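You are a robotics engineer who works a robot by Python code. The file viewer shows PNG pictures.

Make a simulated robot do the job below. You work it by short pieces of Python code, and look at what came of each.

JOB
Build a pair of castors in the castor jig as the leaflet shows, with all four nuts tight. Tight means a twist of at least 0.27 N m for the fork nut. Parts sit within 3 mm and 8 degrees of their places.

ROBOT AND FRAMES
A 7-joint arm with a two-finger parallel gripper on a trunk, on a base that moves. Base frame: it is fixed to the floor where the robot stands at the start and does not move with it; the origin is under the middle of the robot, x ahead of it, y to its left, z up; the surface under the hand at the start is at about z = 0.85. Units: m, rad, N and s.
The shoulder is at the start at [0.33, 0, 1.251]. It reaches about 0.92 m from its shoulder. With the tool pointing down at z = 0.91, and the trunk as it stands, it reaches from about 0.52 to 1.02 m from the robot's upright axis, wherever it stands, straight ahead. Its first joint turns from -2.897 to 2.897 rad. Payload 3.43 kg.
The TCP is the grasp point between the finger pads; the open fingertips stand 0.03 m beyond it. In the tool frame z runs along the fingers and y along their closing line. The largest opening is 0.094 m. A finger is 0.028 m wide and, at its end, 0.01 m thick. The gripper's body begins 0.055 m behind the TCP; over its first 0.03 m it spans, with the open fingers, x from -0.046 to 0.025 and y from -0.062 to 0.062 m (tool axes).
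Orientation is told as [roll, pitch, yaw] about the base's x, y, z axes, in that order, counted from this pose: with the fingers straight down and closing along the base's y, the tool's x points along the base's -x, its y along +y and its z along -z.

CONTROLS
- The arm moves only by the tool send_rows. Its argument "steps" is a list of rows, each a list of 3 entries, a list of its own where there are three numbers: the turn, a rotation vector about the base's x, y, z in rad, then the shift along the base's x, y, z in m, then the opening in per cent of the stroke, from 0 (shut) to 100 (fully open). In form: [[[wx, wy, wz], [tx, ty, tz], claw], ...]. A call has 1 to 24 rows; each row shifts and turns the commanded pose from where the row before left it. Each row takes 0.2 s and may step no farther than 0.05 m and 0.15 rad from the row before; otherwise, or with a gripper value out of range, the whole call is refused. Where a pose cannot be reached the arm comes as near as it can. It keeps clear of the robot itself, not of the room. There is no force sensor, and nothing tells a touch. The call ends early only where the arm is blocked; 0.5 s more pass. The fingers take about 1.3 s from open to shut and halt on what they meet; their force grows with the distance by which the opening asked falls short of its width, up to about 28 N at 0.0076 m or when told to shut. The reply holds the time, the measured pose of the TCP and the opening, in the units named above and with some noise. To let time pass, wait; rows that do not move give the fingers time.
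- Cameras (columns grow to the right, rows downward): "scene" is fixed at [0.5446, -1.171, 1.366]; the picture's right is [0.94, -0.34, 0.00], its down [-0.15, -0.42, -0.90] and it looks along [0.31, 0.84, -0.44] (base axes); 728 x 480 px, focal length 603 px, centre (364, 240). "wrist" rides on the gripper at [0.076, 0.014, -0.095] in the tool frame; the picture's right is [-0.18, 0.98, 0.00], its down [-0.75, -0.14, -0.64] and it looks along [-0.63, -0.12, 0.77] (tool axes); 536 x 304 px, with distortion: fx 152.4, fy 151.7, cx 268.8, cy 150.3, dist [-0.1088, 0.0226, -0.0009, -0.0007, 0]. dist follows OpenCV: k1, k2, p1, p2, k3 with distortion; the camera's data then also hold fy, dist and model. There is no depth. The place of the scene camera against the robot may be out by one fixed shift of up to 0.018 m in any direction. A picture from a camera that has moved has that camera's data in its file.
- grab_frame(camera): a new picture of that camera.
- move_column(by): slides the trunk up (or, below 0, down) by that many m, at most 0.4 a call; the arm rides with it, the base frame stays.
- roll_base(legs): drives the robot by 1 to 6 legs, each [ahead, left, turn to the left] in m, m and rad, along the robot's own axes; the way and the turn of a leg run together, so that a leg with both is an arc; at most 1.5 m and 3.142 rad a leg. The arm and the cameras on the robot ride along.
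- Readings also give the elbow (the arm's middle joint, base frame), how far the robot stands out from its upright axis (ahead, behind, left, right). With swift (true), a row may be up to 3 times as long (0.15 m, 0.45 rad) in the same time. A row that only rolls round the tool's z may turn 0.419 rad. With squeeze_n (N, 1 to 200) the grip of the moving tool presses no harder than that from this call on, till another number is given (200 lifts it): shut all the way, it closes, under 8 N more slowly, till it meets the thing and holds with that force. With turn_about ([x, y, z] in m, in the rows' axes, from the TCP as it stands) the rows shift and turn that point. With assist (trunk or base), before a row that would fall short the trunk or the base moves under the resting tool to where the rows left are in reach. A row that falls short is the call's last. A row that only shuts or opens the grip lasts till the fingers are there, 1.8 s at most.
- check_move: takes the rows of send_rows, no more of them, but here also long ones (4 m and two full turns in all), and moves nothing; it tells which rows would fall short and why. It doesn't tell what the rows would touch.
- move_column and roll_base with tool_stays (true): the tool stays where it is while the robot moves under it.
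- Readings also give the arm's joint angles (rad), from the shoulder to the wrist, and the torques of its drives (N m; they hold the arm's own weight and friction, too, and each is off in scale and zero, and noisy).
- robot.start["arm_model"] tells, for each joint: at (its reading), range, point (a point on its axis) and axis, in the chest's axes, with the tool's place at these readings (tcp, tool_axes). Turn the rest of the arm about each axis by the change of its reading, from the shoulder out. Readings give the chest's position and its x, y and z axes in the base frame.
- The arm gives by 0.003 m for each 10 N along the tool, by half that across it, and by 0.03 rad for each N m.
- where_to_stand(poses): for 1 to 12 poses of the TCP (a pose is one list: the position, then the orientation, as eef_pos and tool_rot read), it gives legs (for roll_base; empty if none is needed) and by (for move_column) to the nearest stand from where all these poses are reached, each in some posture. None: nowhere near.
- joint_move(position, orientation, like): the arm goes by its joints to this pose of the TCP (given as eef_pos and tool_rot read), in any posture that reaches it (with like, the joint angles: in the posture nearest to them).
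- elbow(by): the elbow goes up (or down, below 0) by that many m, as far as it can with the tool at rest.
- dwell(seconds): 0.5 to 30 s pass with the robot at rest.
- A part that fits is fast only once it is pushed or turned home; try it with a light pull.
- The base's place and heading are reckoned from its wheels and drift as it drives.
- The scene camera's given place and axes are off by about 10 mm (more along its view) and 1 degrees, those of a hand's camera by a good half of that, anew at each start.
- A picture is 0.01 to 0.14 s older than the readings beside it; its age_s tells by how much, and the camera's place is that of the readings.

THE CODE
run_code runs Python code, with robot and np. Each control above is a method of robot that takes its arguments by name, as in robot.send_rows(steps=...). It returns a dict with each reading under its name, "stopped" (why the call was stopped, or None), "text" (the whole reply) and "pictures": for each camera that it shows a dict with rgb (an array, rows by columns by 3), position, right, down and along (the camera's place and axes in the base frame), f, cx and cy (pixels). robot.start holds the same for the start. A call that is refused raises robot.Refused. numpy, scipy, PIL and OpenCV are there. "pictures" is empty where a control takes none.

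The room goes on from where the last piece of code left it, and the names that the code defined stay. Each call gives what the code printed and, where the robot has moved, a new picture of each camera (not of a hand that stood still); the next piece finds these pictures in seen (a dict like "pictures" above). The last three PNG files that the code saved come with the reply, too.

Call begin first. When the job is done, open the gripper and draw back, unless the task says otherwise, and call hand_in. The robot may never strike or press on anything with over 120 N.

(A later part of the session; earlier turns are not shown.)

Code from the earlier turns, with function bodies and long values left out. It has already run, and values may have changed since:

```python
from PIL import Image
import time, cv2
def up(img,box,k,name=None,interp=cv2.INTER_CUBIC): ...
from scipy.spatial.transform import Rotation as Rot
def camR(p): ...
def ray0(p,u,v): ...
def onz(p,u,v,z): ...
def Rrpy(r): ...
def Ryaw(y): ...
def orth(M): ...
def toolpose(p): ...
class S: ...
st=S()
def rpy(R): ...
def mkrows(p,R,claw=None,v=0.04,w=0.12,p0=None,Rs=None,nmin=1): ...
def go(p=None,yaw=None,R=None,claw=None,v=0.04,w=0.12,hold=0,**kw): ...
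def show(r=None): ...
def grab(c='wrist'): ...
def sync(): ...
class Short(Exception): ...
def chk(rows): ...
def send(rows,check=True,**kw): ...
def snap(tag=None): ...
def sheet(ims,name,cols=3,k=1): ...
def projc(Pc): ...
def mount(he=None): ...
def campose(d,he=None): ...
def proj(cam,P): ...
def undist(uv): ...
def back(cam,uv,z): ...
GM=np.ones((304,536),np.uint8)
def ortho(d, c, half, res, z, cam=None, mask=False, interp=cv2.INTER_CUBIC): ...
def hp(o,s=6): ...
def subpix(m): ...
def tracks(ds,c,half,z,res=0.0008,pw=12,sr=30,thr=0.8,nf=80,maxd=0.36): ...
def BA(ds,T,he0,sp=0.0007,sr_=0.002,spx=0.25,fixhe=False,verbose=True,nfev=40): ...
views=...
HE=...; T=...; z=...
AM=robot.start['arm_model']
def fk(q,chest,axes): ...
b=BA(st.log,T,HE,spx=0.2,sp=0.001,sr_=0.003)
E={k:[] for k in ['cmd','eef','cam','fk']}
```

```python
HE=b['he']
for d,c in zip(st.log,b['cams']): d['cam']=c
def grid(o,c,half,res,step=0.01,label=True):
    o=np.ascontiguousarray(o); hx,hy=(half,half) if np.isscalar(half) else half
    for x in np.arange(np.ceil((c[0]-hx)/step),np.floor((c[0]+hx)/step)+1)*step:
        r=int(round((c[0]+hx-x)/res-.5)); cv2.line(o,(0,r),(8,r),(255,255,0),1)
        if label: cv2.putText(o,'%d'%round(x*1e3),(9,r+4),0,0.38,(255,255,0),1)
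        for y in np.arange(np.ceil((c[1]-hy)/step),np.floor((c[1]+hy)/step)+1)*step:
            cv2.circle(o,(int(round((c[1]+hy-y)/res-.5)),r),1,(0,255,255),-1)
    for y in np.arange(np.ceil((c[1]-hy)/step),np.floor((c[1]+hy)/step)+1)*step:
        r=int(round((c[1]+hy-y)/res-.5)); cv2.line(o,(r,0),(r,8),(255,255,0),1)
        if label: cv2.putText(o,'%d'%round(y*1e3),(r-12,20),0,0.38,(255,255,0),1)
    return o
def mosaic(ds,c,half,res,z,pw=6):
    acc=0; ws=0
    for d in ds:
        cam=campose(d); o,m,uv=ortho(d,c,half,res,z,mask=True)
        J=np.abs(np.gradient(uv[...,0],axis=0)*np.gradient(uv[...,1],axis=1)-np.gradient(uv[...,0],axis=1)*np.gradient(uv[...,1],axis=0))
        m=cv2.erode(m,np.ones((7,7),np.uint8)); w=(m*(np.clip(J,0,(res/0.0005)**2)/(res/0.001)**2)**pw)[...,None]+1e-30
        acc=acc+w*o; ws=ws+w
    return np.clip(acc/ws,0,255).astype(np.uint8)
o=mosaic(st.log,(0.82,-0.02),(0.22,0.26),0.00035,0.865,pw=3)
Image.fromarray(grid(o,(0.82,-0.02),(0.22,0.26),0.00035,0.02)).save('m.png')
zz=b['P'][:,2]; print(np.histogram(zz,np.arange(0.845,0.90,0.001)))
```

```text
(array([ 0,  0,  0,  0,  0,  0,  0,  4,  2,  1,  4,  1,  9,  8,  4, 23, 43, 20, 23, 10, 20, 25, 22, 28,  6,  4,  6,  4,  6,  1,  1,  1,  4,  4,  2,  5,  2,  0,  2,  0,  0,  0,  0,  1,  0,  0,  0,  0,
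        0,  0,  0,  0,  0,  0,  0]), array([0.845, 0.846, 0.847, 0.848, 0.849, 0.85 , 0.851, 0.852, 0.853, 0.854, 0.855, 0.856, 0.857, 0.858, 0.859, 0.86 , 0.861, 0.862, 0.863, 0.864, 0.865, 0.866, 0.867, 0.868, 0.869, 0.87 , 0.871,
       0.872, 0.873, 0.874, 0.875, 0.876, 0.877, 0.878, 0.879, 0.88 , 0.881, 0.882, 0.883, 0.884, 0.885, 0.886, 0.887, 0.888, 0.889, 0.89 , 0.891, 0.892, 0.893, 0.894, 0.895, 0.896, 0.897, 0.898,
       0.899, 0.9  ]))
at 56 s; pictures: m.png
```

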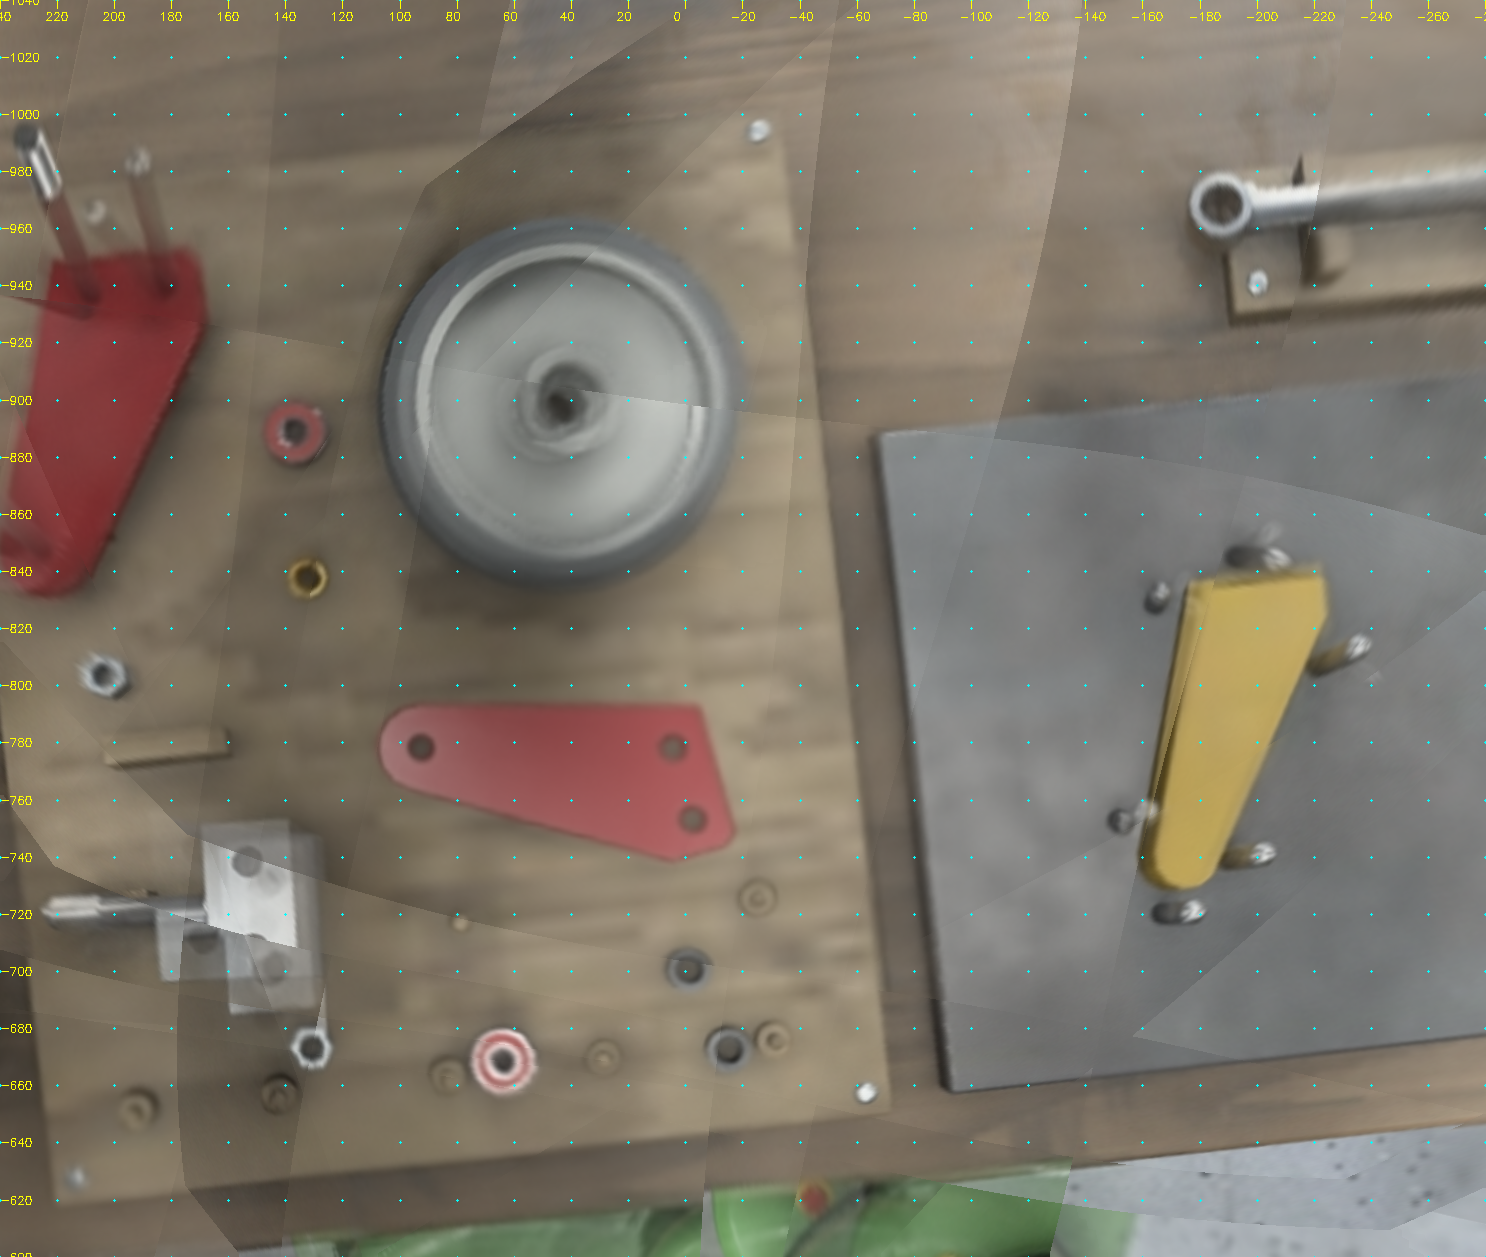

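```python
def snap(tag=None,quiet=True):
    p=grab(); r=st.last
    d=dict(pic=p,cmd=(st.p.copy(),st.R.copy()),read={k:v for k,v in r.items() if k!='pictures'},tag=tag)
    d['tp'],d['tR']=toolpose(p); d['id']=len(st.log)
    st.log.append(d)
    if not quiet: print('#%d cmd %s %s | eef-cmd %s w %.4f | cam-cmd %s %s'%(len(st.log)-1,st.p,rpy(st.R),(np.array(r['eef_pos'])-st.p)*1e3,r['gripper_width'],(d['tp']-st.p)*1e3,Rot.from_matrix(d['tR']@st.R.T).as_rotvec()*1e3))
    return d
for i,d in enumerate(st.log): d['id']=i
def view(xy,yaw,z,ahead=0.03,side=-0.01):
    c,s=np.cos(yaw),np.sin(yaw)
    go([xy[0]+ahead*c-side*s,xy[1]+ahead*s+side*c,z],yaw,hold=2); return snap()
go([0.78,0.0,1.0])
n0=len(st.log)
for xy,y,z in [((0.89,0.20),0,1.0),((0.89,0.20),1.5,1.0),((0.89,0.20),-1.5,1.0),((0.89,0.20),-3.0,1.0),((0.89,0.08),-3.0,0.99),((0.72,0.14),-1.5,0.98),((0.72,0.14),0,0.97),((0.70,0.03),0,0.96),((0.76,0.04),1.5,0.96),((0.88,0.06),1.5,0.99),((0.88,0.06),0,0.99)]:
    try: view(xy,y,z)
    except Short as e: print('short',xy,y,e)
sheet([d['pic']['rgb'] for d in st.log[n0:]],'s.png'); show()
```

```text
short (0.89, 0.2) -3.0 would fall short: row 13 (row 13: the arm would meet the robot's body; short by 0.002 m and 0.07 rad; another posture of the arm reaches the last pose; with assist the robot looks for a place from which the rows are in reach)
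cmd [0.91 0.05 0.99] [ 0.  0. -0.] | eef [0.9079, 0.0504, 0.9867] [0.0, 0.002, -0.003] w 0.0940
   q [-1.033, 1.374, 1.45, 1.319, -1.351, -1.637, -0.265] tq [1.19, 18.5, -8.38, 1.78, -0.69, 0.0, 0.01] elb [0.6009, 0.1635, 1.1793] ch [0.3795, -0.1292, 1.2471]
at 86 s; pictures: scene, wrist, s.png
```

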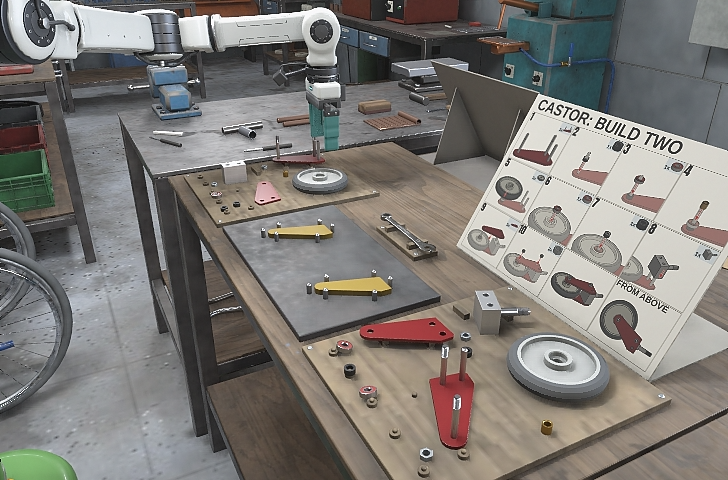

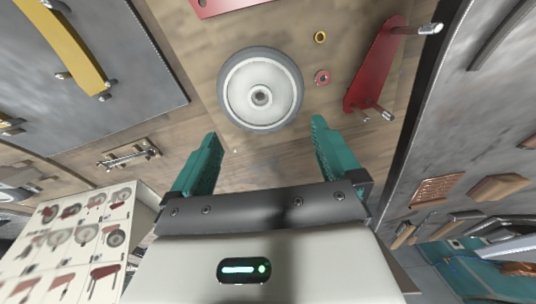

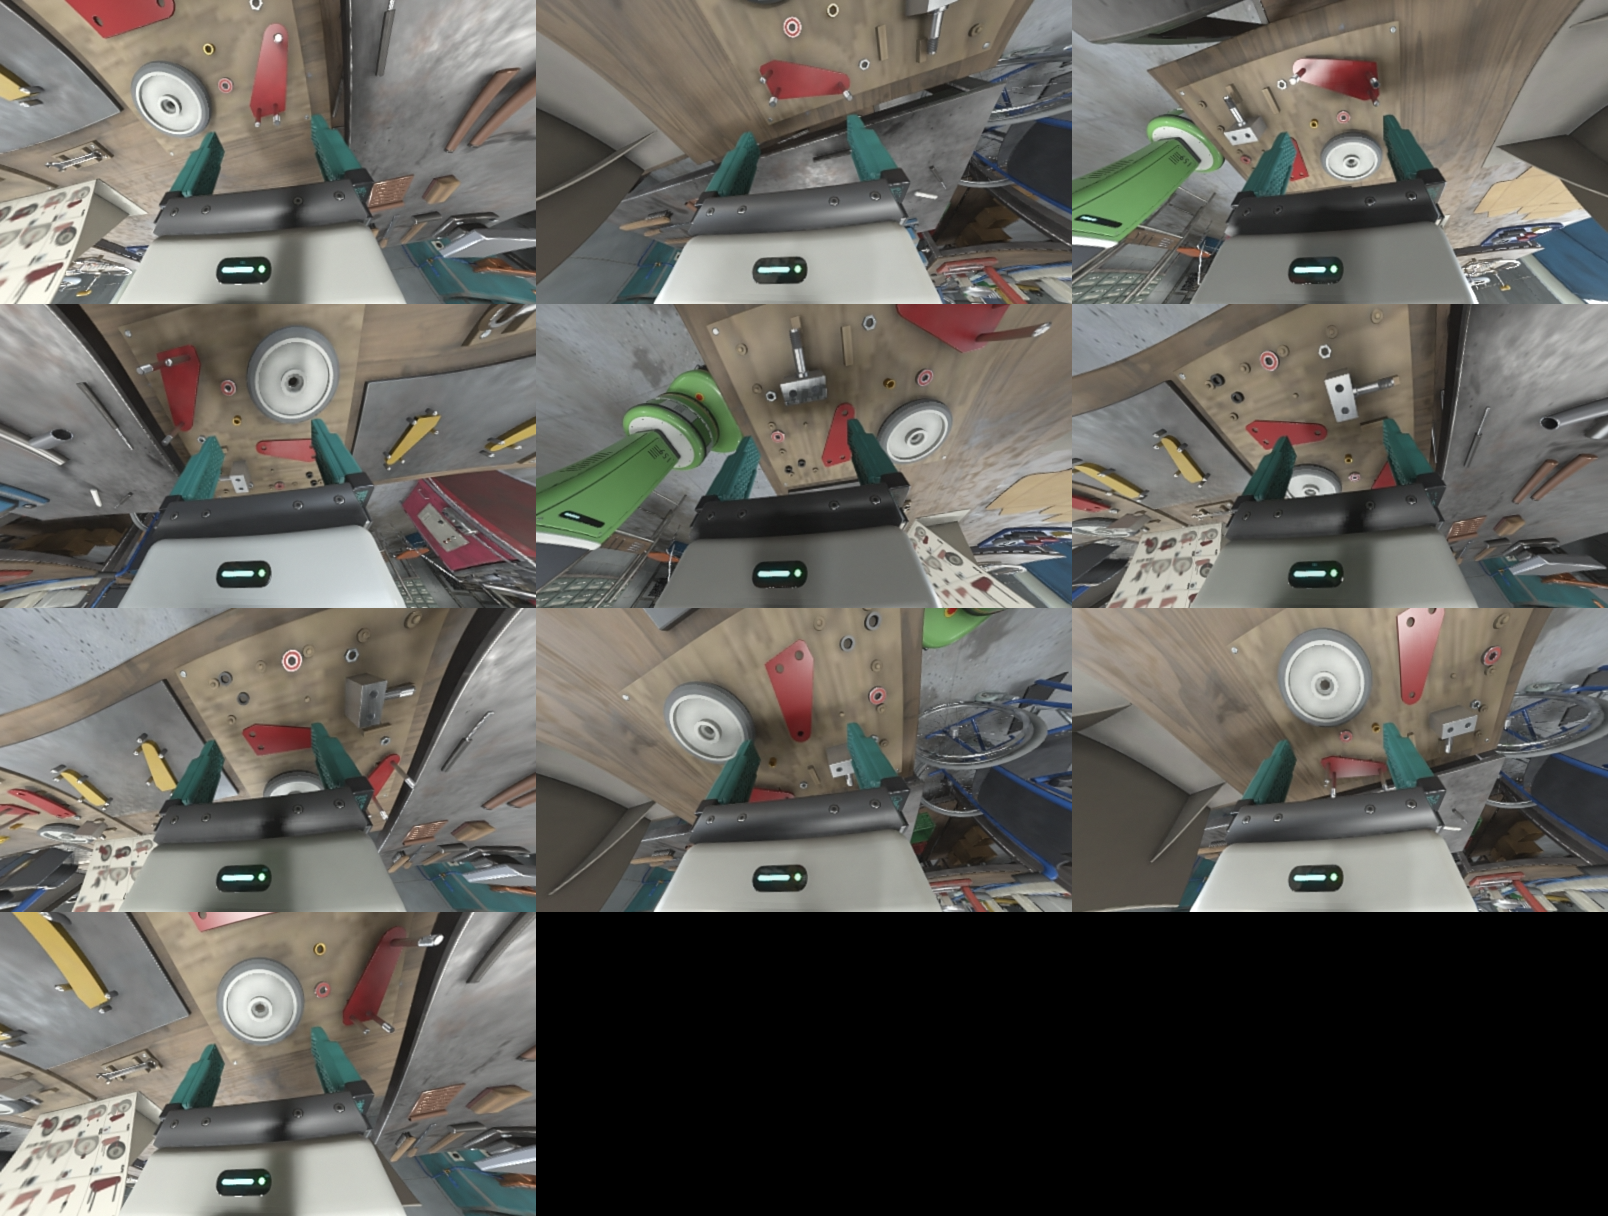

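```python
n1=len(st.log)
go([0.83,-0.15,0.99])
for xy,y,z in [((0.785,-0.19),0,0.93),((0.785,-0.19),1.5,0.93),((0.785,-0.19),0.7,0.97),((0.785,-0.19),-0.8,0.95),((0.785,-0.19),-1.5,0.93),((0.785,-0.19),-3.0,0.94),((0.80,-0.30),-2.2,0.98),((0.80,-0.36),-1.5,0.96),((0.80,-0.36),0,0.96),((0.92,-0.24),0,0.97),((0.74,-0.24),0,0.95)]:
    try: view(xy,y,z)
    except Short as e: print('short',xy,y,e)
sheet([d['pic']['rgb'] for d in st.log[n1:]],'s.png'); show()
```

```text
cmd [ 0.77 -0.25  0.95] [-0.  0.  0.] | eef [0.7669, -0.2516, 0.9489] [0.001, -0.002, -0.006] w 0.0940
   q [-0.684, 1.318, 1.627, 1.901, -1.312, -1.6, -1.215] tq [1.1, 14.38, -8.79, 1.93, -0.79, -0.11, 0.06] elb [0.6822, 0.068, 1.1524] ch [0.3803, -0.1297, 1.248]
at 111 s; pictures: scene, wrist, s.png
```

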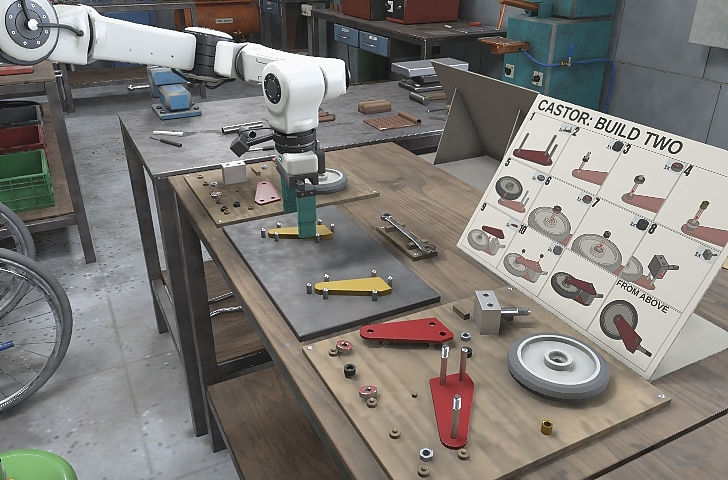

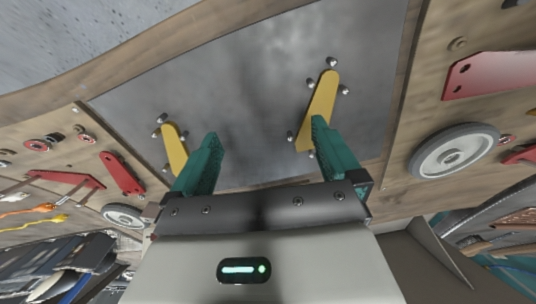

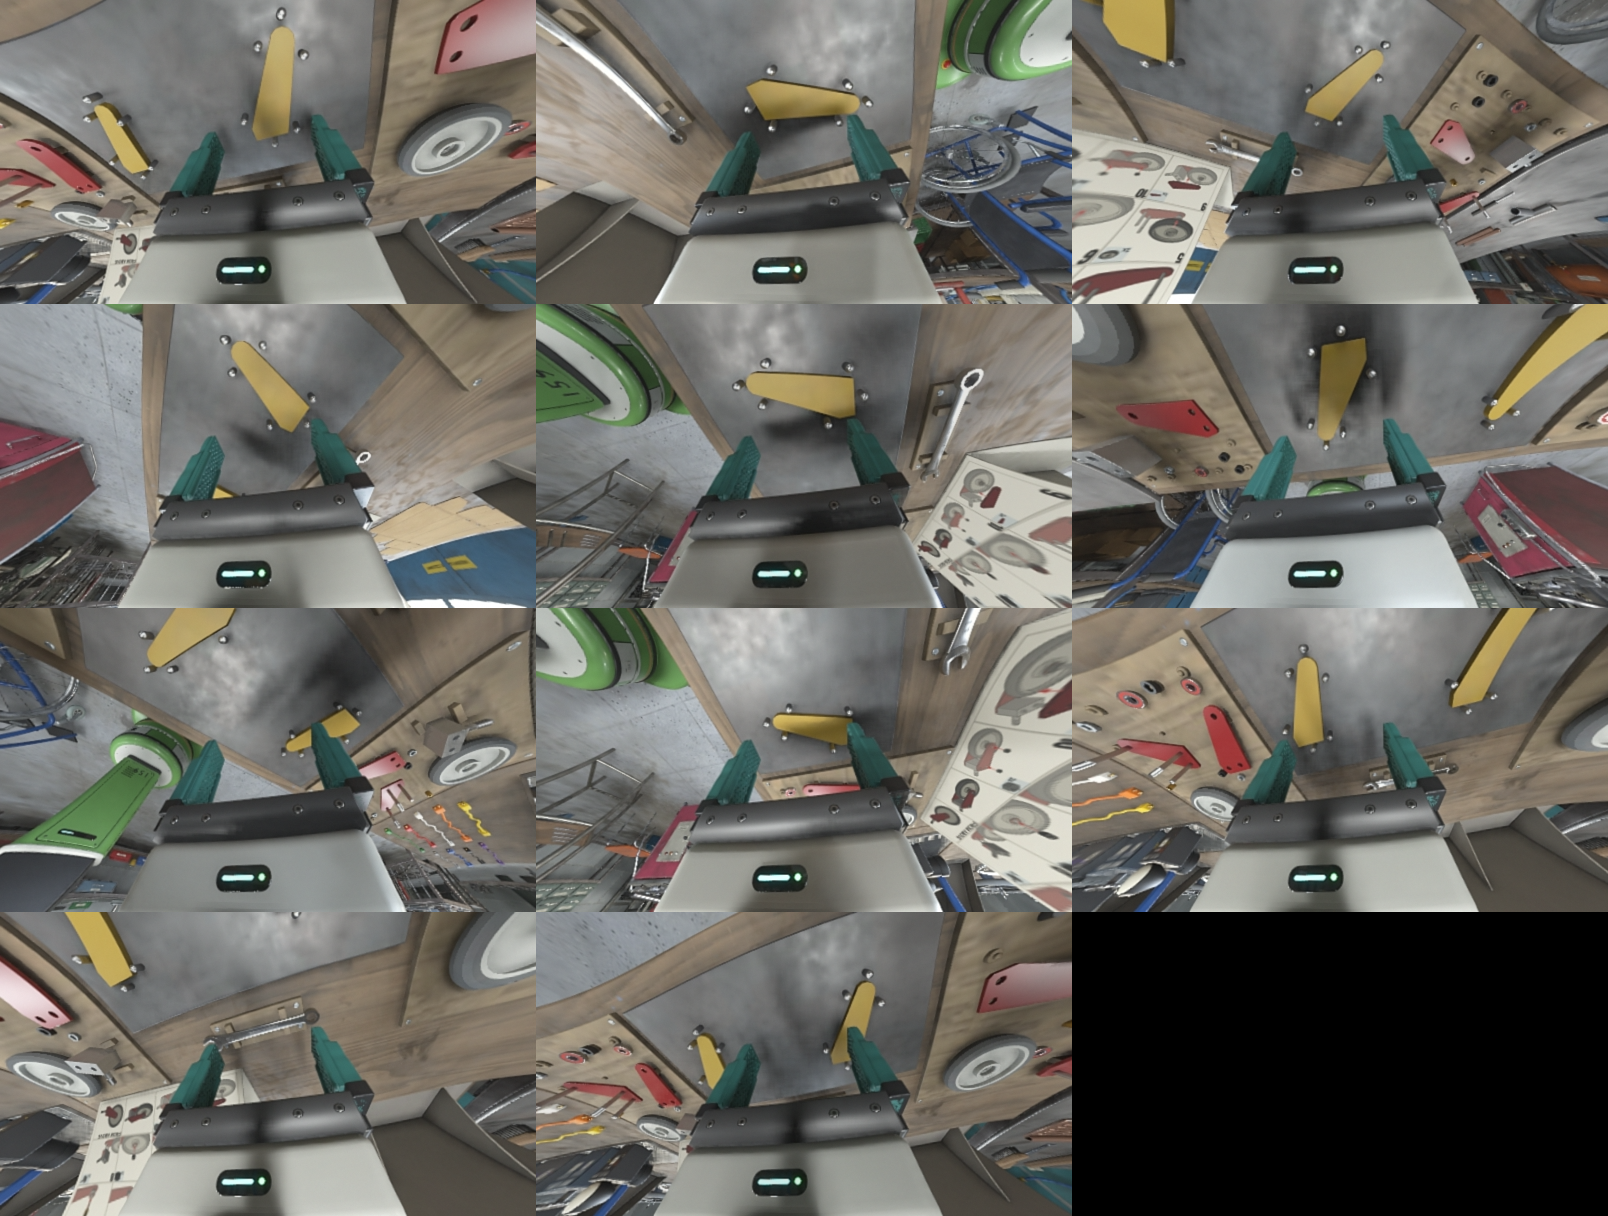

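```python
EB=np.array([-0.06,-0.95,-1.12])*1e-3; ERB=np.array([0.25,0.2,-0.86])*1e-3
def fuse(d):
    if 'tp0' not in d: d['tp0'],d['tR0']=d['tp'],d['tR']
    rd=d['read']; pe=np.array(rd['eef_pos'])-EB; Re=Rot.from_rotvec(-ERB).as_matrix()@Rrpy(rd['tool_rot'])
    if np.linalg.norm(pe-d['tp0'])<0.005:
        d['tp']=(d['tp0']+pe)/2; d['tR']=orth(0.55*d['tR0']+0.45*Re)
for d in st.log: fuse(d)
def gray(d):
    if 'g' not in d: d['g']=np.log(d['pic']['rgb'].astype(np.float32).mean(2)+15)
    return d['g']
def patches(d,P,hw,res,cam=None):
    cam=cam or campose(d); k=np.arange(-hw,hw+1)*res
    off=np.stack(list(np.meshgrid(-k,-k,indexing='ij'))+[np.zeros((2*hw+1,)*2)],-1)
    uv=projc((P[:,None,None]+off-cam[0])@cam[1]).astype(np.float32); n=len(P); w=2*hw+1
    out=np.zeros((n,w,w),np.float32)
    for i in range(0,n,500):
        u=uv[i:i+500].reshape(-1,w,2)
        out[i:i+500]=cv2.remap(gray(d),u[...,0],u[...,1],cv2.INTER_CUBIC,borderMode=cv2.BORDER_REPLICATE).reshape(-1,w,w)
    return out
def visible(d,P,r=0.010,maxd=0.33,cam=None,mincos=0.45):
    cam=cam or campose(d); M=d.get('mask',GM); ok=np.ones(len(P),bool)
    for o in [(0,0),(r,r),(r,-r),(-r,r),(-r,-r),(r,0),(-r,0),(0,r),(0,-r)]:
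        Pc=(P+[o[0],o[1],0]-cam[0])@cam[1]; uv=projc(Pc)
        k=(Pc[:,2]>0.02)&(uv[:,0]>2)&(uv[:,0]<533)&(uv[:,1]>2)&(uv[:,1]<301)&((Pc[:,0]**2+Pc[:,1]**2)<5*Pc[:,2]**2)
        ui=np.clip(np.round(uv),0,[535,303]).astype(int); ok&=k&(M[ui[:,1],ui[:,0]]>0)
    dd=np.linalg.norm(P-cam[0],axis=1)
    return ok&(dd<maxd)&((cam[0][2]-P[:,2])/dd>mincos)
def hpp(a): return cv2.GaussianBlur(a,(0,0),0.6)-cv2.GaussianBlur(a,(0,0),5,borderType=cv2.BORDER_REFLECT)
PW=11; RES=0.0008; PAD=7
def matchto(d,P,tmpl,sr=5,thr=0.75,cam=None):
    cam=cam or campose(d); S_=patches(d,P,PW+sr+PAD,RES,cam); out=[]
    for i in range(len(P)):
        s=subpix(cv2.matchTemplate(hpp(S_[i])[PAD:-PAD,PAD:-PAD],tmpl[i],cv2.TM_CCOEFF_NORMED))
        if s and s[2]>thr: out.append((i,P[i]-np.array([(s[1]-sr)*RES,(s[0]-sr)*RES,0]),s[2]))
    if not out: return np.zeros(0,int),np.zeros((0,2)),np.zeros(0)
    return np.array([o[0] for o in out]),proj(cam,np.array([o[1] for o in out])),np.array([o[2] for o in out])
def templ(d,P): return np.array([hpp(a)[PAD:-PAD,PAD:-PAD] for a in patches(d,P,PW+PAD,RES)])
def seeds(d,z=0.861,n=120,maxd=0.27):
    cam=campose(d); c=cam[0][:2]+0.06*cam[1][:2,2]/np.linalg.norm(cam[1][:2,2]); half=0.2
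    o,m,uv=ortho(d,c,half,RES,z,mask=True); g=hp(o,5)
    m=cv2.remap(d.get('mask',GM),uv[...,0],uv[...,1],cv2.INTER_NEAREST)
    m=cv2.erode(m,np.ones((2*PW+5,)*2,np.uint8),borderValue=0)
    f=cv2.goodFeaturesToTrack(cv2.GaussianBlur(np.clip(g,-0.06,0.06),(0,0),0.8),400,0.003,PW,mask=m,blockSize=13)[:,0]
    P=np.c_[c[0]+half-(f[:,1]+.5)*RES,c[1]+half-(f[:,0]+.5)*RES,np.full(len(f),z)]
    return P[visible(d,P,maxd=maxd,mincos=0.6)][:n]
def buildtracks(ds,seedlist,sr=6,thr=0.78,minobs=4):
    T=[]; ref=[]
    P=np.concatenate([p for j,p in seedlist]); rj=np.concatenate([[j]*len(p) for j,p in seedlist]).astype(int)
    tm_=np.concatenate([templ(ds[j],p) for j,p in seedlist if len(p)])
    obs=[{j:proj(campose(ds[j]),p)} for j,p in zip(rj,P)]
    for j,d in enumerate(ds):
        k=np.where(visible(d,P)&(rj!=j))[0]
        if not len(k): continue
        ii,uv,sc=matchto(d,P[k],tm_[k],sr,thr)
        for a,u in zip(k[ii],uv): obs[a][j]=u
    keep=[i for i in range(len(P)) if len(obs[i])>=minobs]
    return [(P[i],obs[i]) for i in keep],rj[keep]
def pickseeds(ds,dmin=0.009):
    out=[]; allP=np.zeros((0,3))
    order=np.argsort([campose(d)[0][2] for d in ds])
    for j in order:
        P=seeds(ds[j])
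        if len(allP) and len(P): P=P[np.linalg.norm(P[:,None]-allP[None],axis=2).min(1)>dmin]
        out.append((j,P)); allP=np.r_[allP,P]
    return out
def reseed(ds,b,rj,maxerr=0.3):
    en=np.linalg.norm(b['e'],axis=1); n=len(b['P'])
    med=np.array([np.median(en[b['I']==i]) for i in range(n)])
    good=(med<maxerr)&(b['P'][:,2]>0.84)&(b['P'][:,2]<0.93)
    return [(j,b['P'][good&(rj==j)]) for j in range(len(ds)) if (good&(rj==j)).any()]
t0=time.time()
for d in st.log: d.pop('cam',None)
ds=st.log[:]; sl=pickseeds(ds); print(sum(len(p) for j,p in sl),time.time()-t0)
T,rj=buildtracks(ds,sl,sr=6); print(len(T),time.time()-t0)
b=BA(ds,T,HE,spx=0.2,sp=0.0005,sr_=0.0015,nfev=15); print(time.time()-t0)
HE=b['he']
for d,c in zip(ds,b['cams']): d['cam']=c
```

```text
1314 3.2226524353027344
236 15.93190312385559
tracks 236 obs 2123 median px 0.17369096018033367 cost 3652.2473812316616 he [13.7023  6.5087  1.8192  7.5699  5.9072 -6.3509]
20.012949466705322
at 111 s; pictures: none, as the robot has not moved
```

```python
for it in range(2):
    sl=reseed(ds,b,rj,0.3 if it==0 else 0.2); T,rj=buildtracks(ds,sl,sr=3,thr=0.8)
    b=BA(ds,T,HE,spx=0.2,sp=0.0005,sr_=0.0015,nfev=15); HE=b['he']
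    for d,c in zip(ds,b['cams']): d['cam']=c
print(b['v'].std(0)*1e3, np.bincount(b['J']))
P=b['P']
import matplotlib
```

```text
tracks 175 obs 1802 median px 0.146660378656632 cost 1981.446425630085 he [13.5056  6.5918  1.8388  7.6212  5.9078 -6.3338]
tracks 128 obs 1361 median px 0.12495878727130155 cost 1160.4418618328991 he [13.0608  6.4943  1.7167  7.7046  5.9656 -6.2489]
[0.6607 0.6787 1.1452 0.4169 0.4469 0.4593] [19 30 34 43 53 56 50 43 47 40 52 47 44 48 50 43 52 43 49 24 14 17 28 43 45 45 56 41 36 32 10 19 14  9 30  9  3  7 10 26]
Traceback (most recent call last):
  File "code18", line 8, in <module>
    import matplotlib
ModuleNotFoundError: No module named 'matplotlib'
at 111 s; pictures: none, as the robot has not moved
```

```python
ims=[]
for i in [29,30,31,32,33,34,38,39,26]:
    o=ortho(st.log[i],(0.79,-0.16),0.2,0.0008,0.862); g=np.log(o.astype(np.float32).mean(2)+15); g=cv2.GaussianBlur(g,(0,0),1.5)-cv2.GaussianBlur(g,(0,0),10)
    ims.append(np.repeat(np.clip(128+g*1500,0,255)[...,None],3,2))
sheet(ims,'s.png')
```

```text
at 111 s; pictures: s.png
```

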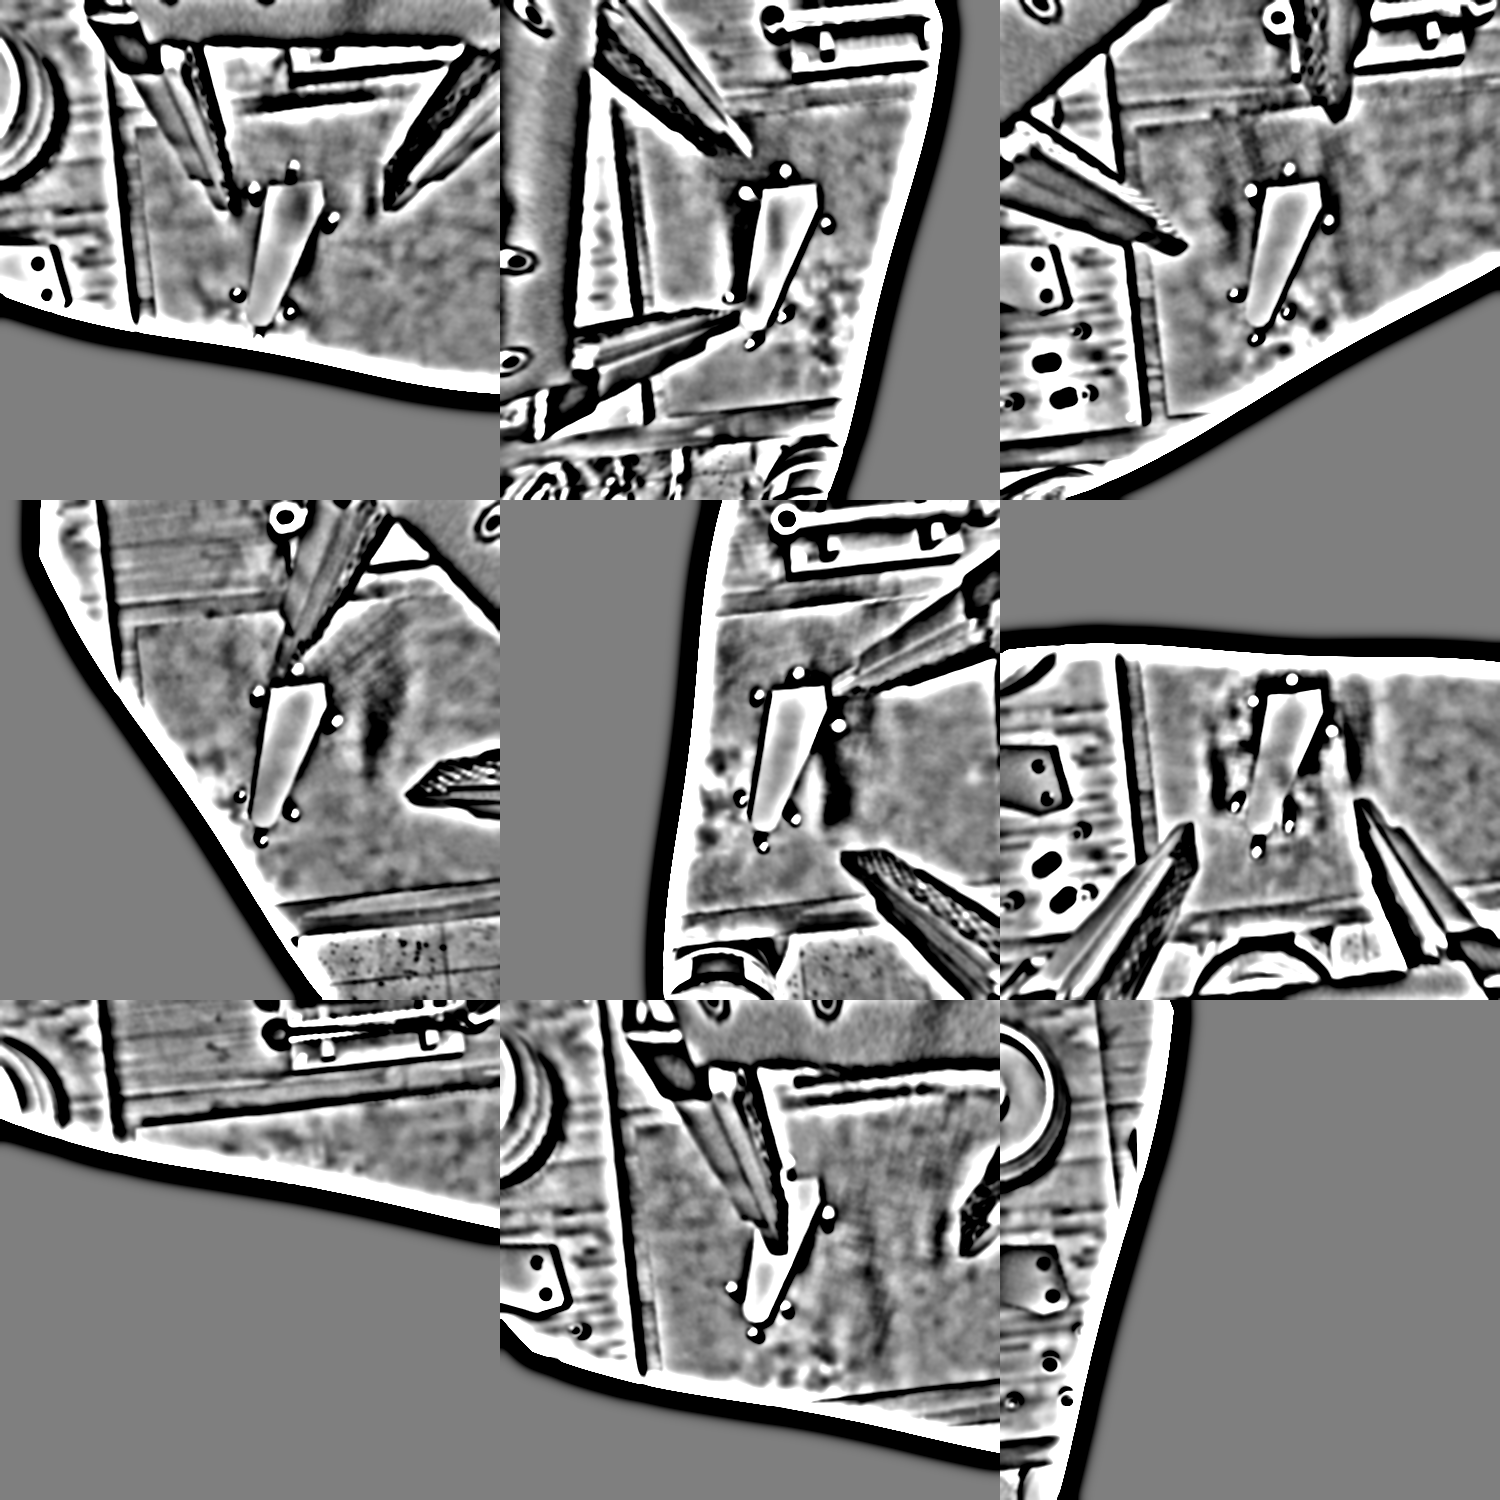

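```python
def chan(d,name):
    C=d.setdefault('ch',{})
    if name not in C:
        a=d['pic']['rgb'].astype(np.float32); R_,G_,B_=a[...,0],a[...,1],a[...,2]; L=0.299*R_+0.587*G_+0.114*B_
        C[name]={'L':lambda:L,'D':lambda:-L,'red':lambda:(R_-G_)*1.5,'yel':lambda:((R_+G_)/2-B_),'grey':lambda:-(R_-B_)*2,'green':lambda:(G_+B_)/2-R_}[name]()
    return C[name]
def circ(c,r,n=36):
    a=np.arange(n)*2*np.pi/n; N=np.c_[np.cos(a),np.sin(a)]; return np.array(c)+r*N,N
def seg(a,b_,n=12,m=0.06):
    a=np.array(a,float); b_=np.array(b_,float); t=np.linspace(m,1-m,n)[:,None]; d=(b_-a)/np.linalg.norm(b_-a)
    return a+t*(b_-a), np.tile([d[1],-d[0]],(n,1))   # outward for counter-clockwise outlines
def cat(*L): return np.concatenate([l[0] for l in L]),np.concatenate([l[1] for l in L])
def Rz(a): return Rot.from_rotvec([0,0,a]).as_matrix()
def curve(pn,zt,zb,pos,R,ch,mode='sil',w=1.0,name=''):
    p,n=pn; k=len(p)
    return dict(Pt=np.c_[p,np.full(k,zt)]@R.T+pos,Pb=np.c_[p,np.full(k,zb)]@R.T+pos,N=np.c_[n,np.zeros(k)]@R.T,T=np.c_[-n[:,1],n[:,0],np.zeros(k)]@R.T,ch=ch,mode=mode,w=w,name=name)
def findedges(d,cam,cv,sr,ming=4.0):
    facing=((cam[0]-cv['Pt'])*cv['N']).sum(1)>0
    useb=facing&(cv['mode']=='sil'); P=np.where(useb[:,None],cv['Pb'],cv['Pt'])
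    uv=proj(cam,P); t=proj(cam,P+1e-4*cv['T'])-uv; t/=np.linalg.norm(t,axis=1,keepdims=True)+1e-12
    n=np.c_[t[:,1],-t[:,0]]; n*=np.sign(((proj(cam,P+1e-4*cv['N'])-uv)*n).sum(1,keepdims=True))
    Pc=(P-cam[0])@cam[1]; ok=(Pc[:,2]>0.02)&((Pc[:,0]**2+Pc[:,1]**2)<5*Pc[:,2]**2)&(uv[:,0]>3)&(uv[:,0]<532)&(uv[:,1]>3)&(uv[:,1]<300)
    if cv['mode']=='far': ok&=~facing
    if cv['mode']=='near': ok&=facing
    M=d.get('mask',GM) if not cv.get('held') else d.get('hmask',np.ones_like(GM))
    ui=np.clip(np.round(uv),0,[535,303]).astype(int); ok&=M[ui[:,1],ui[:,0]]>0
    ok&=np.linalg.norm(P-cam[0],axis=1)<cv.get('maxd',0.45)
    s=np.arange(-sr-1,sr+1.01,0.25); img=chan(d,cv['ch'])
    prof=0
    for o in (-0.6,0,0.6):
        q=np.clip(uv[:,None]+s[None,:,None]*n[:,None]+o*t[:,None],-50,600).astype(np.float32)
        prof=prof+cv2.remap(img,q[...,0],q[...,1],cv2.INTER_CUBIC,borderMode=cv2.BORDER_REPLICATE)/3
    g=(prof[:,:-6]+prof[:,1:-5]+prof[:,2:-4]-prof[:,4:-2]-prof[:,5:-1]-prof[:,6:])/3; sg=s[3:-3]
    if cv.get('abs'): g=np.abs(g)
    pk=np.zeros_like(g); pk[:,1:-1]=g[:,1:-1]*((g[:,1:-1]>=g[:,:-2])&(g[:,1:-1]>g[:,2:]))
    k=np.clip(np.argmax(pk*np.exp(-0.5*(sg/max(sr,1))**2),1),1,g.shape[1]-2); ar=np.arange(len(k))
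    g0,g1,g2=g[ar,k-1],g[ar,k],g[ar,k+1]; off=sg[k]+0.25*np.clip(0.5*(g0-g2)/(g0-2*g1+g2-1e-9),-1,1)
    ok&=(pk[ar,k]>ming)
    return dict(ok=ok,useb=useb,n=n,uv=uv+off[:,None]*n,w=np.clip(g1/20,0.2,1)*cv['w'])
def movecam(d,cam,v):
    # v: rotvec (base axes) about the TCP and shift
    t,R=mount(); Rt=cam[1]@R.T; tp=cam[0]-Rt@t; Q=Rot.from_rotvec(v[:3]).as_matrix()
    return tp+v[3:]+Q@Rt@t, Q@cam[1]
def tool(d,cam=None):
    cam=cam or campose(d); t,R=mount(); Rt=cam[1]@R.T; return cam[0]-Rt@t,Rt
def efit(model,x0,ds,srs=(3,2,1.5),prior=None,free=None,spx=0.35,verbose=True,setcam=False,pts=None):
    # model(x,d,cam)->curves; free=(sigma_rot,sigma_pos) lets the views move
    x0=np.array(x0,float); nx=len(x0); x=np.r_[x0,np.zeros(6*len(ds) if free else 0)]
    base=[campose(d) for d in ds]; prior=np.full(nx,1.0) if prior is None else np.array(prior,float)
    def camj(x,j): return movecam(ds[j],base[j],x[nx+6*j:nx+6*j+6]) if free else base[j]
    def resj(x,j,E):
        cam=camj(x,j); out=[]
        for cv,e in zip(model(x[:nx],ds[j],cam),E):
            k=e['ok']
            if not k.any(): continue
            P=np.where(e['useb'][k,None],cv['Pb'][k],cv['Pt'][k]); out.append(((proj(cam,P)-e['uv'][k])*e['n'][k]).sum(1))
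        if pts and pts[j] is not None: out.append((proj(cam,pts[j][0])-pts[j][1]).ravel())
        return np.concatenate(out) if out else np.zeros(0)
    for sr in srs:
        EE=[[findedges(d,camj(x,j),cv,sr) for cv in model(x[:nx],d,camj(x,j))] for j,d in enumerate(ds)]
        Ws=[np.concatenate([e['w'][e['ok']] for e in E]+([np.full(2*len(pts[j][0]),1.5)] if pts and pts[j] is not None else [])+[np.zeros(0)]) for j,E in enumerate(EE)]
        for it in range(3):
            Hh=np.zeros((len(x),len(x))); g=np.zeros(len(x)); allr=[]
            for j in range(len(ds)):
                r=resj(x,j,EE[j]); allr.append(r)
                if not len(r): continue
                idx=[i for i in range(nx) if prior[i]>0]+(list(range(nx+6*j,nx+6*j+6)) if free else [])
                Jm=np.zeros((len(r),len(idx)))
                for a,i in enumerate(idx):
                    xx=x.copy(); xx[i]+=1e-6; Jm[:,a]=(resj(xx,j,EE[j])-r)/1e-6
                c=max(0.5,sr*0.35); w=Ws[j]**2/(1+(r/c)**2)**(1 if sr>2 else 2)/spx**2
                Hh[np.ix_(idx,idx)]+=Jm.T@(Jm*w[:,None]); g[idx]+=Jm.T@(w*r)
            pw=np.r_[1/np.maximum(prior,1e-9)**2,np.tile([1/free[0]**2]*3+[1/free[1]**2]*3,len(ds)) if free else []]
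            Hh+=np.diag(pw); g+=pw*(x-np.r_[x0,np.zeros(len(x)-nx)])
            x=x-np.linalg.solve(Hh,g)
    r=np.concatenate(allr); sd=np.sqrt(np.diag(np.linalg.inv(Hh)))
    if verbose: print('n',len(r),'med|r| %.2f'%np.median(np.abs(r)),'x',(x[:nx]*1e3).round(2),'sd',(sd[:nx]*1e3).round(2))
    cams=[camj(x,j) for j in range(len(ds))]
    if setcam:
        for d,c in zip(ds,cams): d['cam']=c
    return dict(x=x[:nx],v=x[nx:].reshape(-1,6),cams=cams,EE=EE,sd=sd,r=allr)
def overlay(d,curves,cam=None,k=6,box=None,E=None,pad=12,size=None,marks=()):
    cam=cam or campose(d); UV=[]
    for cv in curves:
        facing=((cam[0]-cv['Pt'])*cv['N']).sum(1)>0; useb=facing&(cv['mode']=='sil')
        UV.append(proj(cam,np.where(useb[:,None],cv['Pb'],cv['Pt'])))
    if box is None:
        a=np.concatenate(UV); c=(a.min(0)+a.max(0))/2; h=(a.max(0)-a.min(0)).max()/2+pad
        box=(c[0]-h,c[1]-h,c[0]+h,c[1]+h)
    if size: k=size/(box[2]-box[0])
    A=np.array([[k,0,-k*box[0]],[0,k,-k*box[1]]]); o=cv2.warpAffine(d['pic']['rgb'],A,(int(round(k*(box[2]-box[0]))),int(round(k*(box[3]-box[1])))),flags=cv2.INTER_CUBIC)
    def px(u): return tuple(int(v) for v in np.clip(np.round((A@np.r_[u,1])*16),-1e6,1e6))
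    for uv,cv in zip(UV,curves):
        for u in uv: cv2.circle(o,px(u),16,cv.get('col',(0,255,0)),-1,cv2.LINE_AA,4)
    if E:
        for e in E:
            for u in e['uv'][e['ok']]: cv2.circle(o,px(u),12,(0,0,255),-1,cv2.LINE_AA,4)
    for P in marks:
        u=A@np.r_[proj(cam,P),1]; cv2.drawMarker(o,(int(round(u[0])),int(round(u[1]))),(255,0,255),cv2.MARKER_CROSS,9,1)
    cv2.putText(o,'#%d'%d.get('id',-1),(3,14),0,0.5,(255,255,0),1)
    return o
def plate_outline(s,n=14):
    r,x1,y1,y2,x3=s; c1=np.array([x1,y1]); c2=np.array([x1,y2]); c3=np.array([x3,y2])
    a1=np.arctan2(c1[1],c1[0])+np.arccos(r/np.linalg.norm(c1)); a3=np.arctan2(c3[1],c3[0])-np.arccos(r/np.linalg.norm(c3))+2*np.pi
    a=np.linspace(a1,a3,n); N=np.c_[np.cos(a),np.sin(a)]
    return cat((r*N,N),seg(r*N[-1],c3,2*n),seg(c3,c2,n//2,0.15),seg(c2,c1,n,0.08),seg(c1,r*N[0],2*n))
def m_plate_full(x,d,cam):
    pos=np.array([x[0],x[1],x[2]]); R=Rz(x[3]); th=x[4]
    cs=[curve(plate_outline(x[5:10]),0,-th,pos,R,'red')]
    for c in [(0,0),(x[10],x[11]),(x[10],x[12])]:
        p,n=circ(c,x[13],14); cs.append(curve((p,-n),0,-th,pos,R,'red'))
    return cs
dsL=[st.log[i] for i in (3,4,5,6,7,8,9,11,12,13,14,16,18,23,24,25,26,27)]
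f=efit(m_plate_full,[0.778,0.0925,0.865,np.arctan2(-0.964,0.268),0.004,0.0145,0.098,-0.011,-0.061,0.075,0.085,-0.023,-0.049,0.0047],dsL)
sheet([overlay(d,m_plate_full(f['x'],d,None),size=520) for d in dsL[-6:]],'s.png')
```

```text
n 2262 med|r| 0.11 x [  778.21    92.97   865.15 -1297.13     0.25    14.87    97.72   -12.16   -62.02    73.5     84.86   -24.14   -50.09     4.05] sd [0.03 0.05 0.08 2.21 0.16 0.04 0.11 0.21 0.2  0.18 0.11 0.2  0.2  0.03]
at 111 s; pictures: s.png
```

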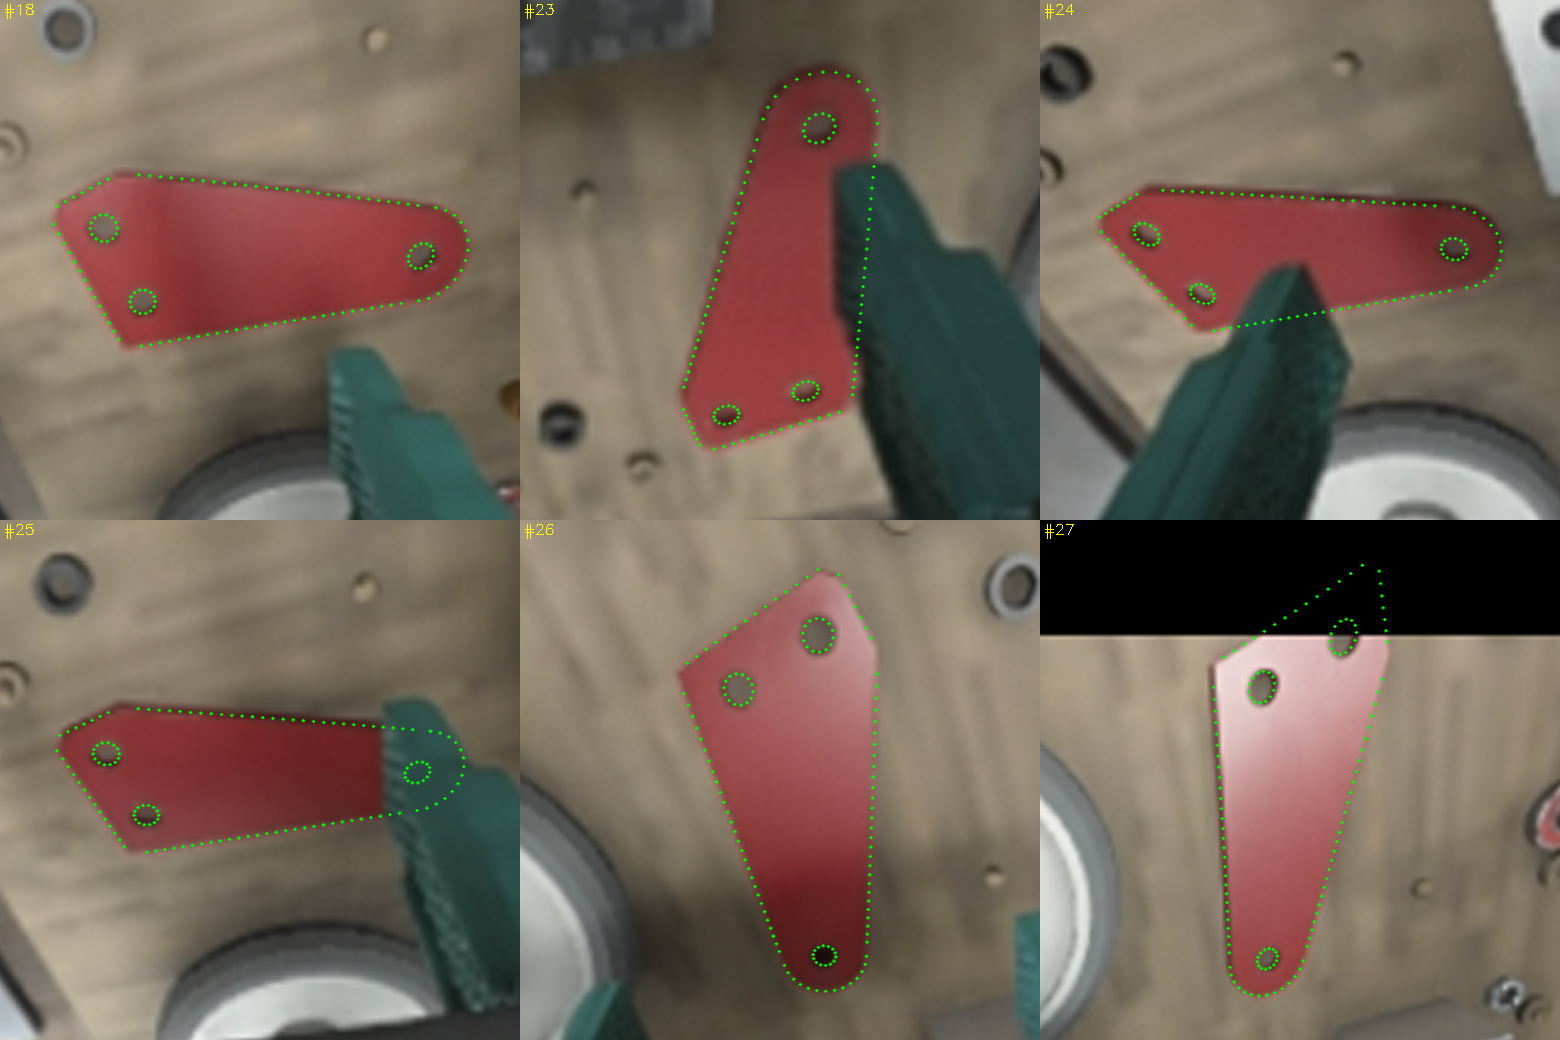

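```python
PS=f['x'][5:10].copy(); HOLES=np.array([(0,0),(0.085,-0.024),(0.085,-0.050)])
TOPL=f['x'][:4].copy()
def Rtilt(yaw,a,b_): return Rz(yaw)@Rot.from_rotvec([a,b_,0]).as_matrix()
def m_stud(x,d,cam):
    return [curve(plate_outline(PS),0,0,x[:3],Rtilt(*x[3:6]),'red','top')]
dsS=[st.log[i] for i in (19,20,21,22,28,6,16,10,27)]
f=efit(m_stud,[0.845,0.222,0.872,0.117,0,0],dsS,srs=(6,4,3,2,1.5)); SP=f['x']
def studmarks(x,hs=(0,0.03,0.05,0.06,0.07)):
    R=Rtilt(*x[3:6]); return [x[:3]+R@[h[0],h[1],z] for h in HOLES for z in hs]
sheet([overlay(d,m_stud(SP,d,None),size=520,pad=25,marks=studmarks(SP)) for d in dsS],'s.png')
def m_nest(x,d,cam):
    return [curve(plate_outline(x[4:9]),0,0,x[:3],Rz(x[3]),'yel','top')]
dsN=[st.log[i] for i in (29,30,31,32,33,34,39,0,1,8,18,14)]
f=efit(m_nest,[0.741,-0.175,0.871,0.117,0.012,0.095,-0.014,-0.060,0.075],dsN,srs=(6,4,3,2,1.5),free=(0.001,0.0003)); NL=f['x']; print(f['v']*1e3)
sheet([overlay(d,m_nest(NL,d,None),cam=c,size=520,pad=20) for d,c in zip(dsN[:6],f['cams'])],'s2.png')
```

```text
n 728 med|r| 0.18 x [842.3  218.97 874.55 111.46  38.15 -21.34] sd [0.05 0.07 0.15 1.12 2.85 2.3 ]
n 1061 med|r| 0.10 x [ 739.36 -169.5   872.04  107.63   10.98   94.05  -15.6   -56.26   75.52] sd [0.12 0.11 0.22 3.59 0.04 0.18 0.33 0.32 0.23]
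[[ 0.0125  0.11   -0.0631 -0.054  -0.1398  0.3078]
 [-0.0744  0.0082 -0.1456  0.1688  0.0171 -0.1917]
 [ 0.2189 -0.0581  0.1314  0.0318  0.2388 -0.128 ]
 [ 0.0002  0.1254 -0.1111 -0.1891 -0.0696  0.1955]
 [-0.1964 -0.1239 -0.3587  0.0415 -0.3225 -0.1509]
 [ 0.0207 -0.2821  0.3543  0.2106  0.0593  0.2821]
 [-0.1052 -0.0003 -0.3341  0.1525 -0.0154 -0.0305]
 [-0.0523  0.0851 -0.1882 -0.1442 -0.1431 -0.0838]
 [-0.0362  0.1255  0.1637 -0.0481 -0.0608 -0.047 ]
 [ 1.0919  0.1819 -0.651  -0.202   0.2407 -0.2489]
 [ 0.1144  0.099   0.3452  0.0353 -0.0054  0.0246]
 [ 0.0953  0.1524  0.3092 -0.0031  0.2007  0.0707]]
at 111 s; pictures: s.png, s2.png
```

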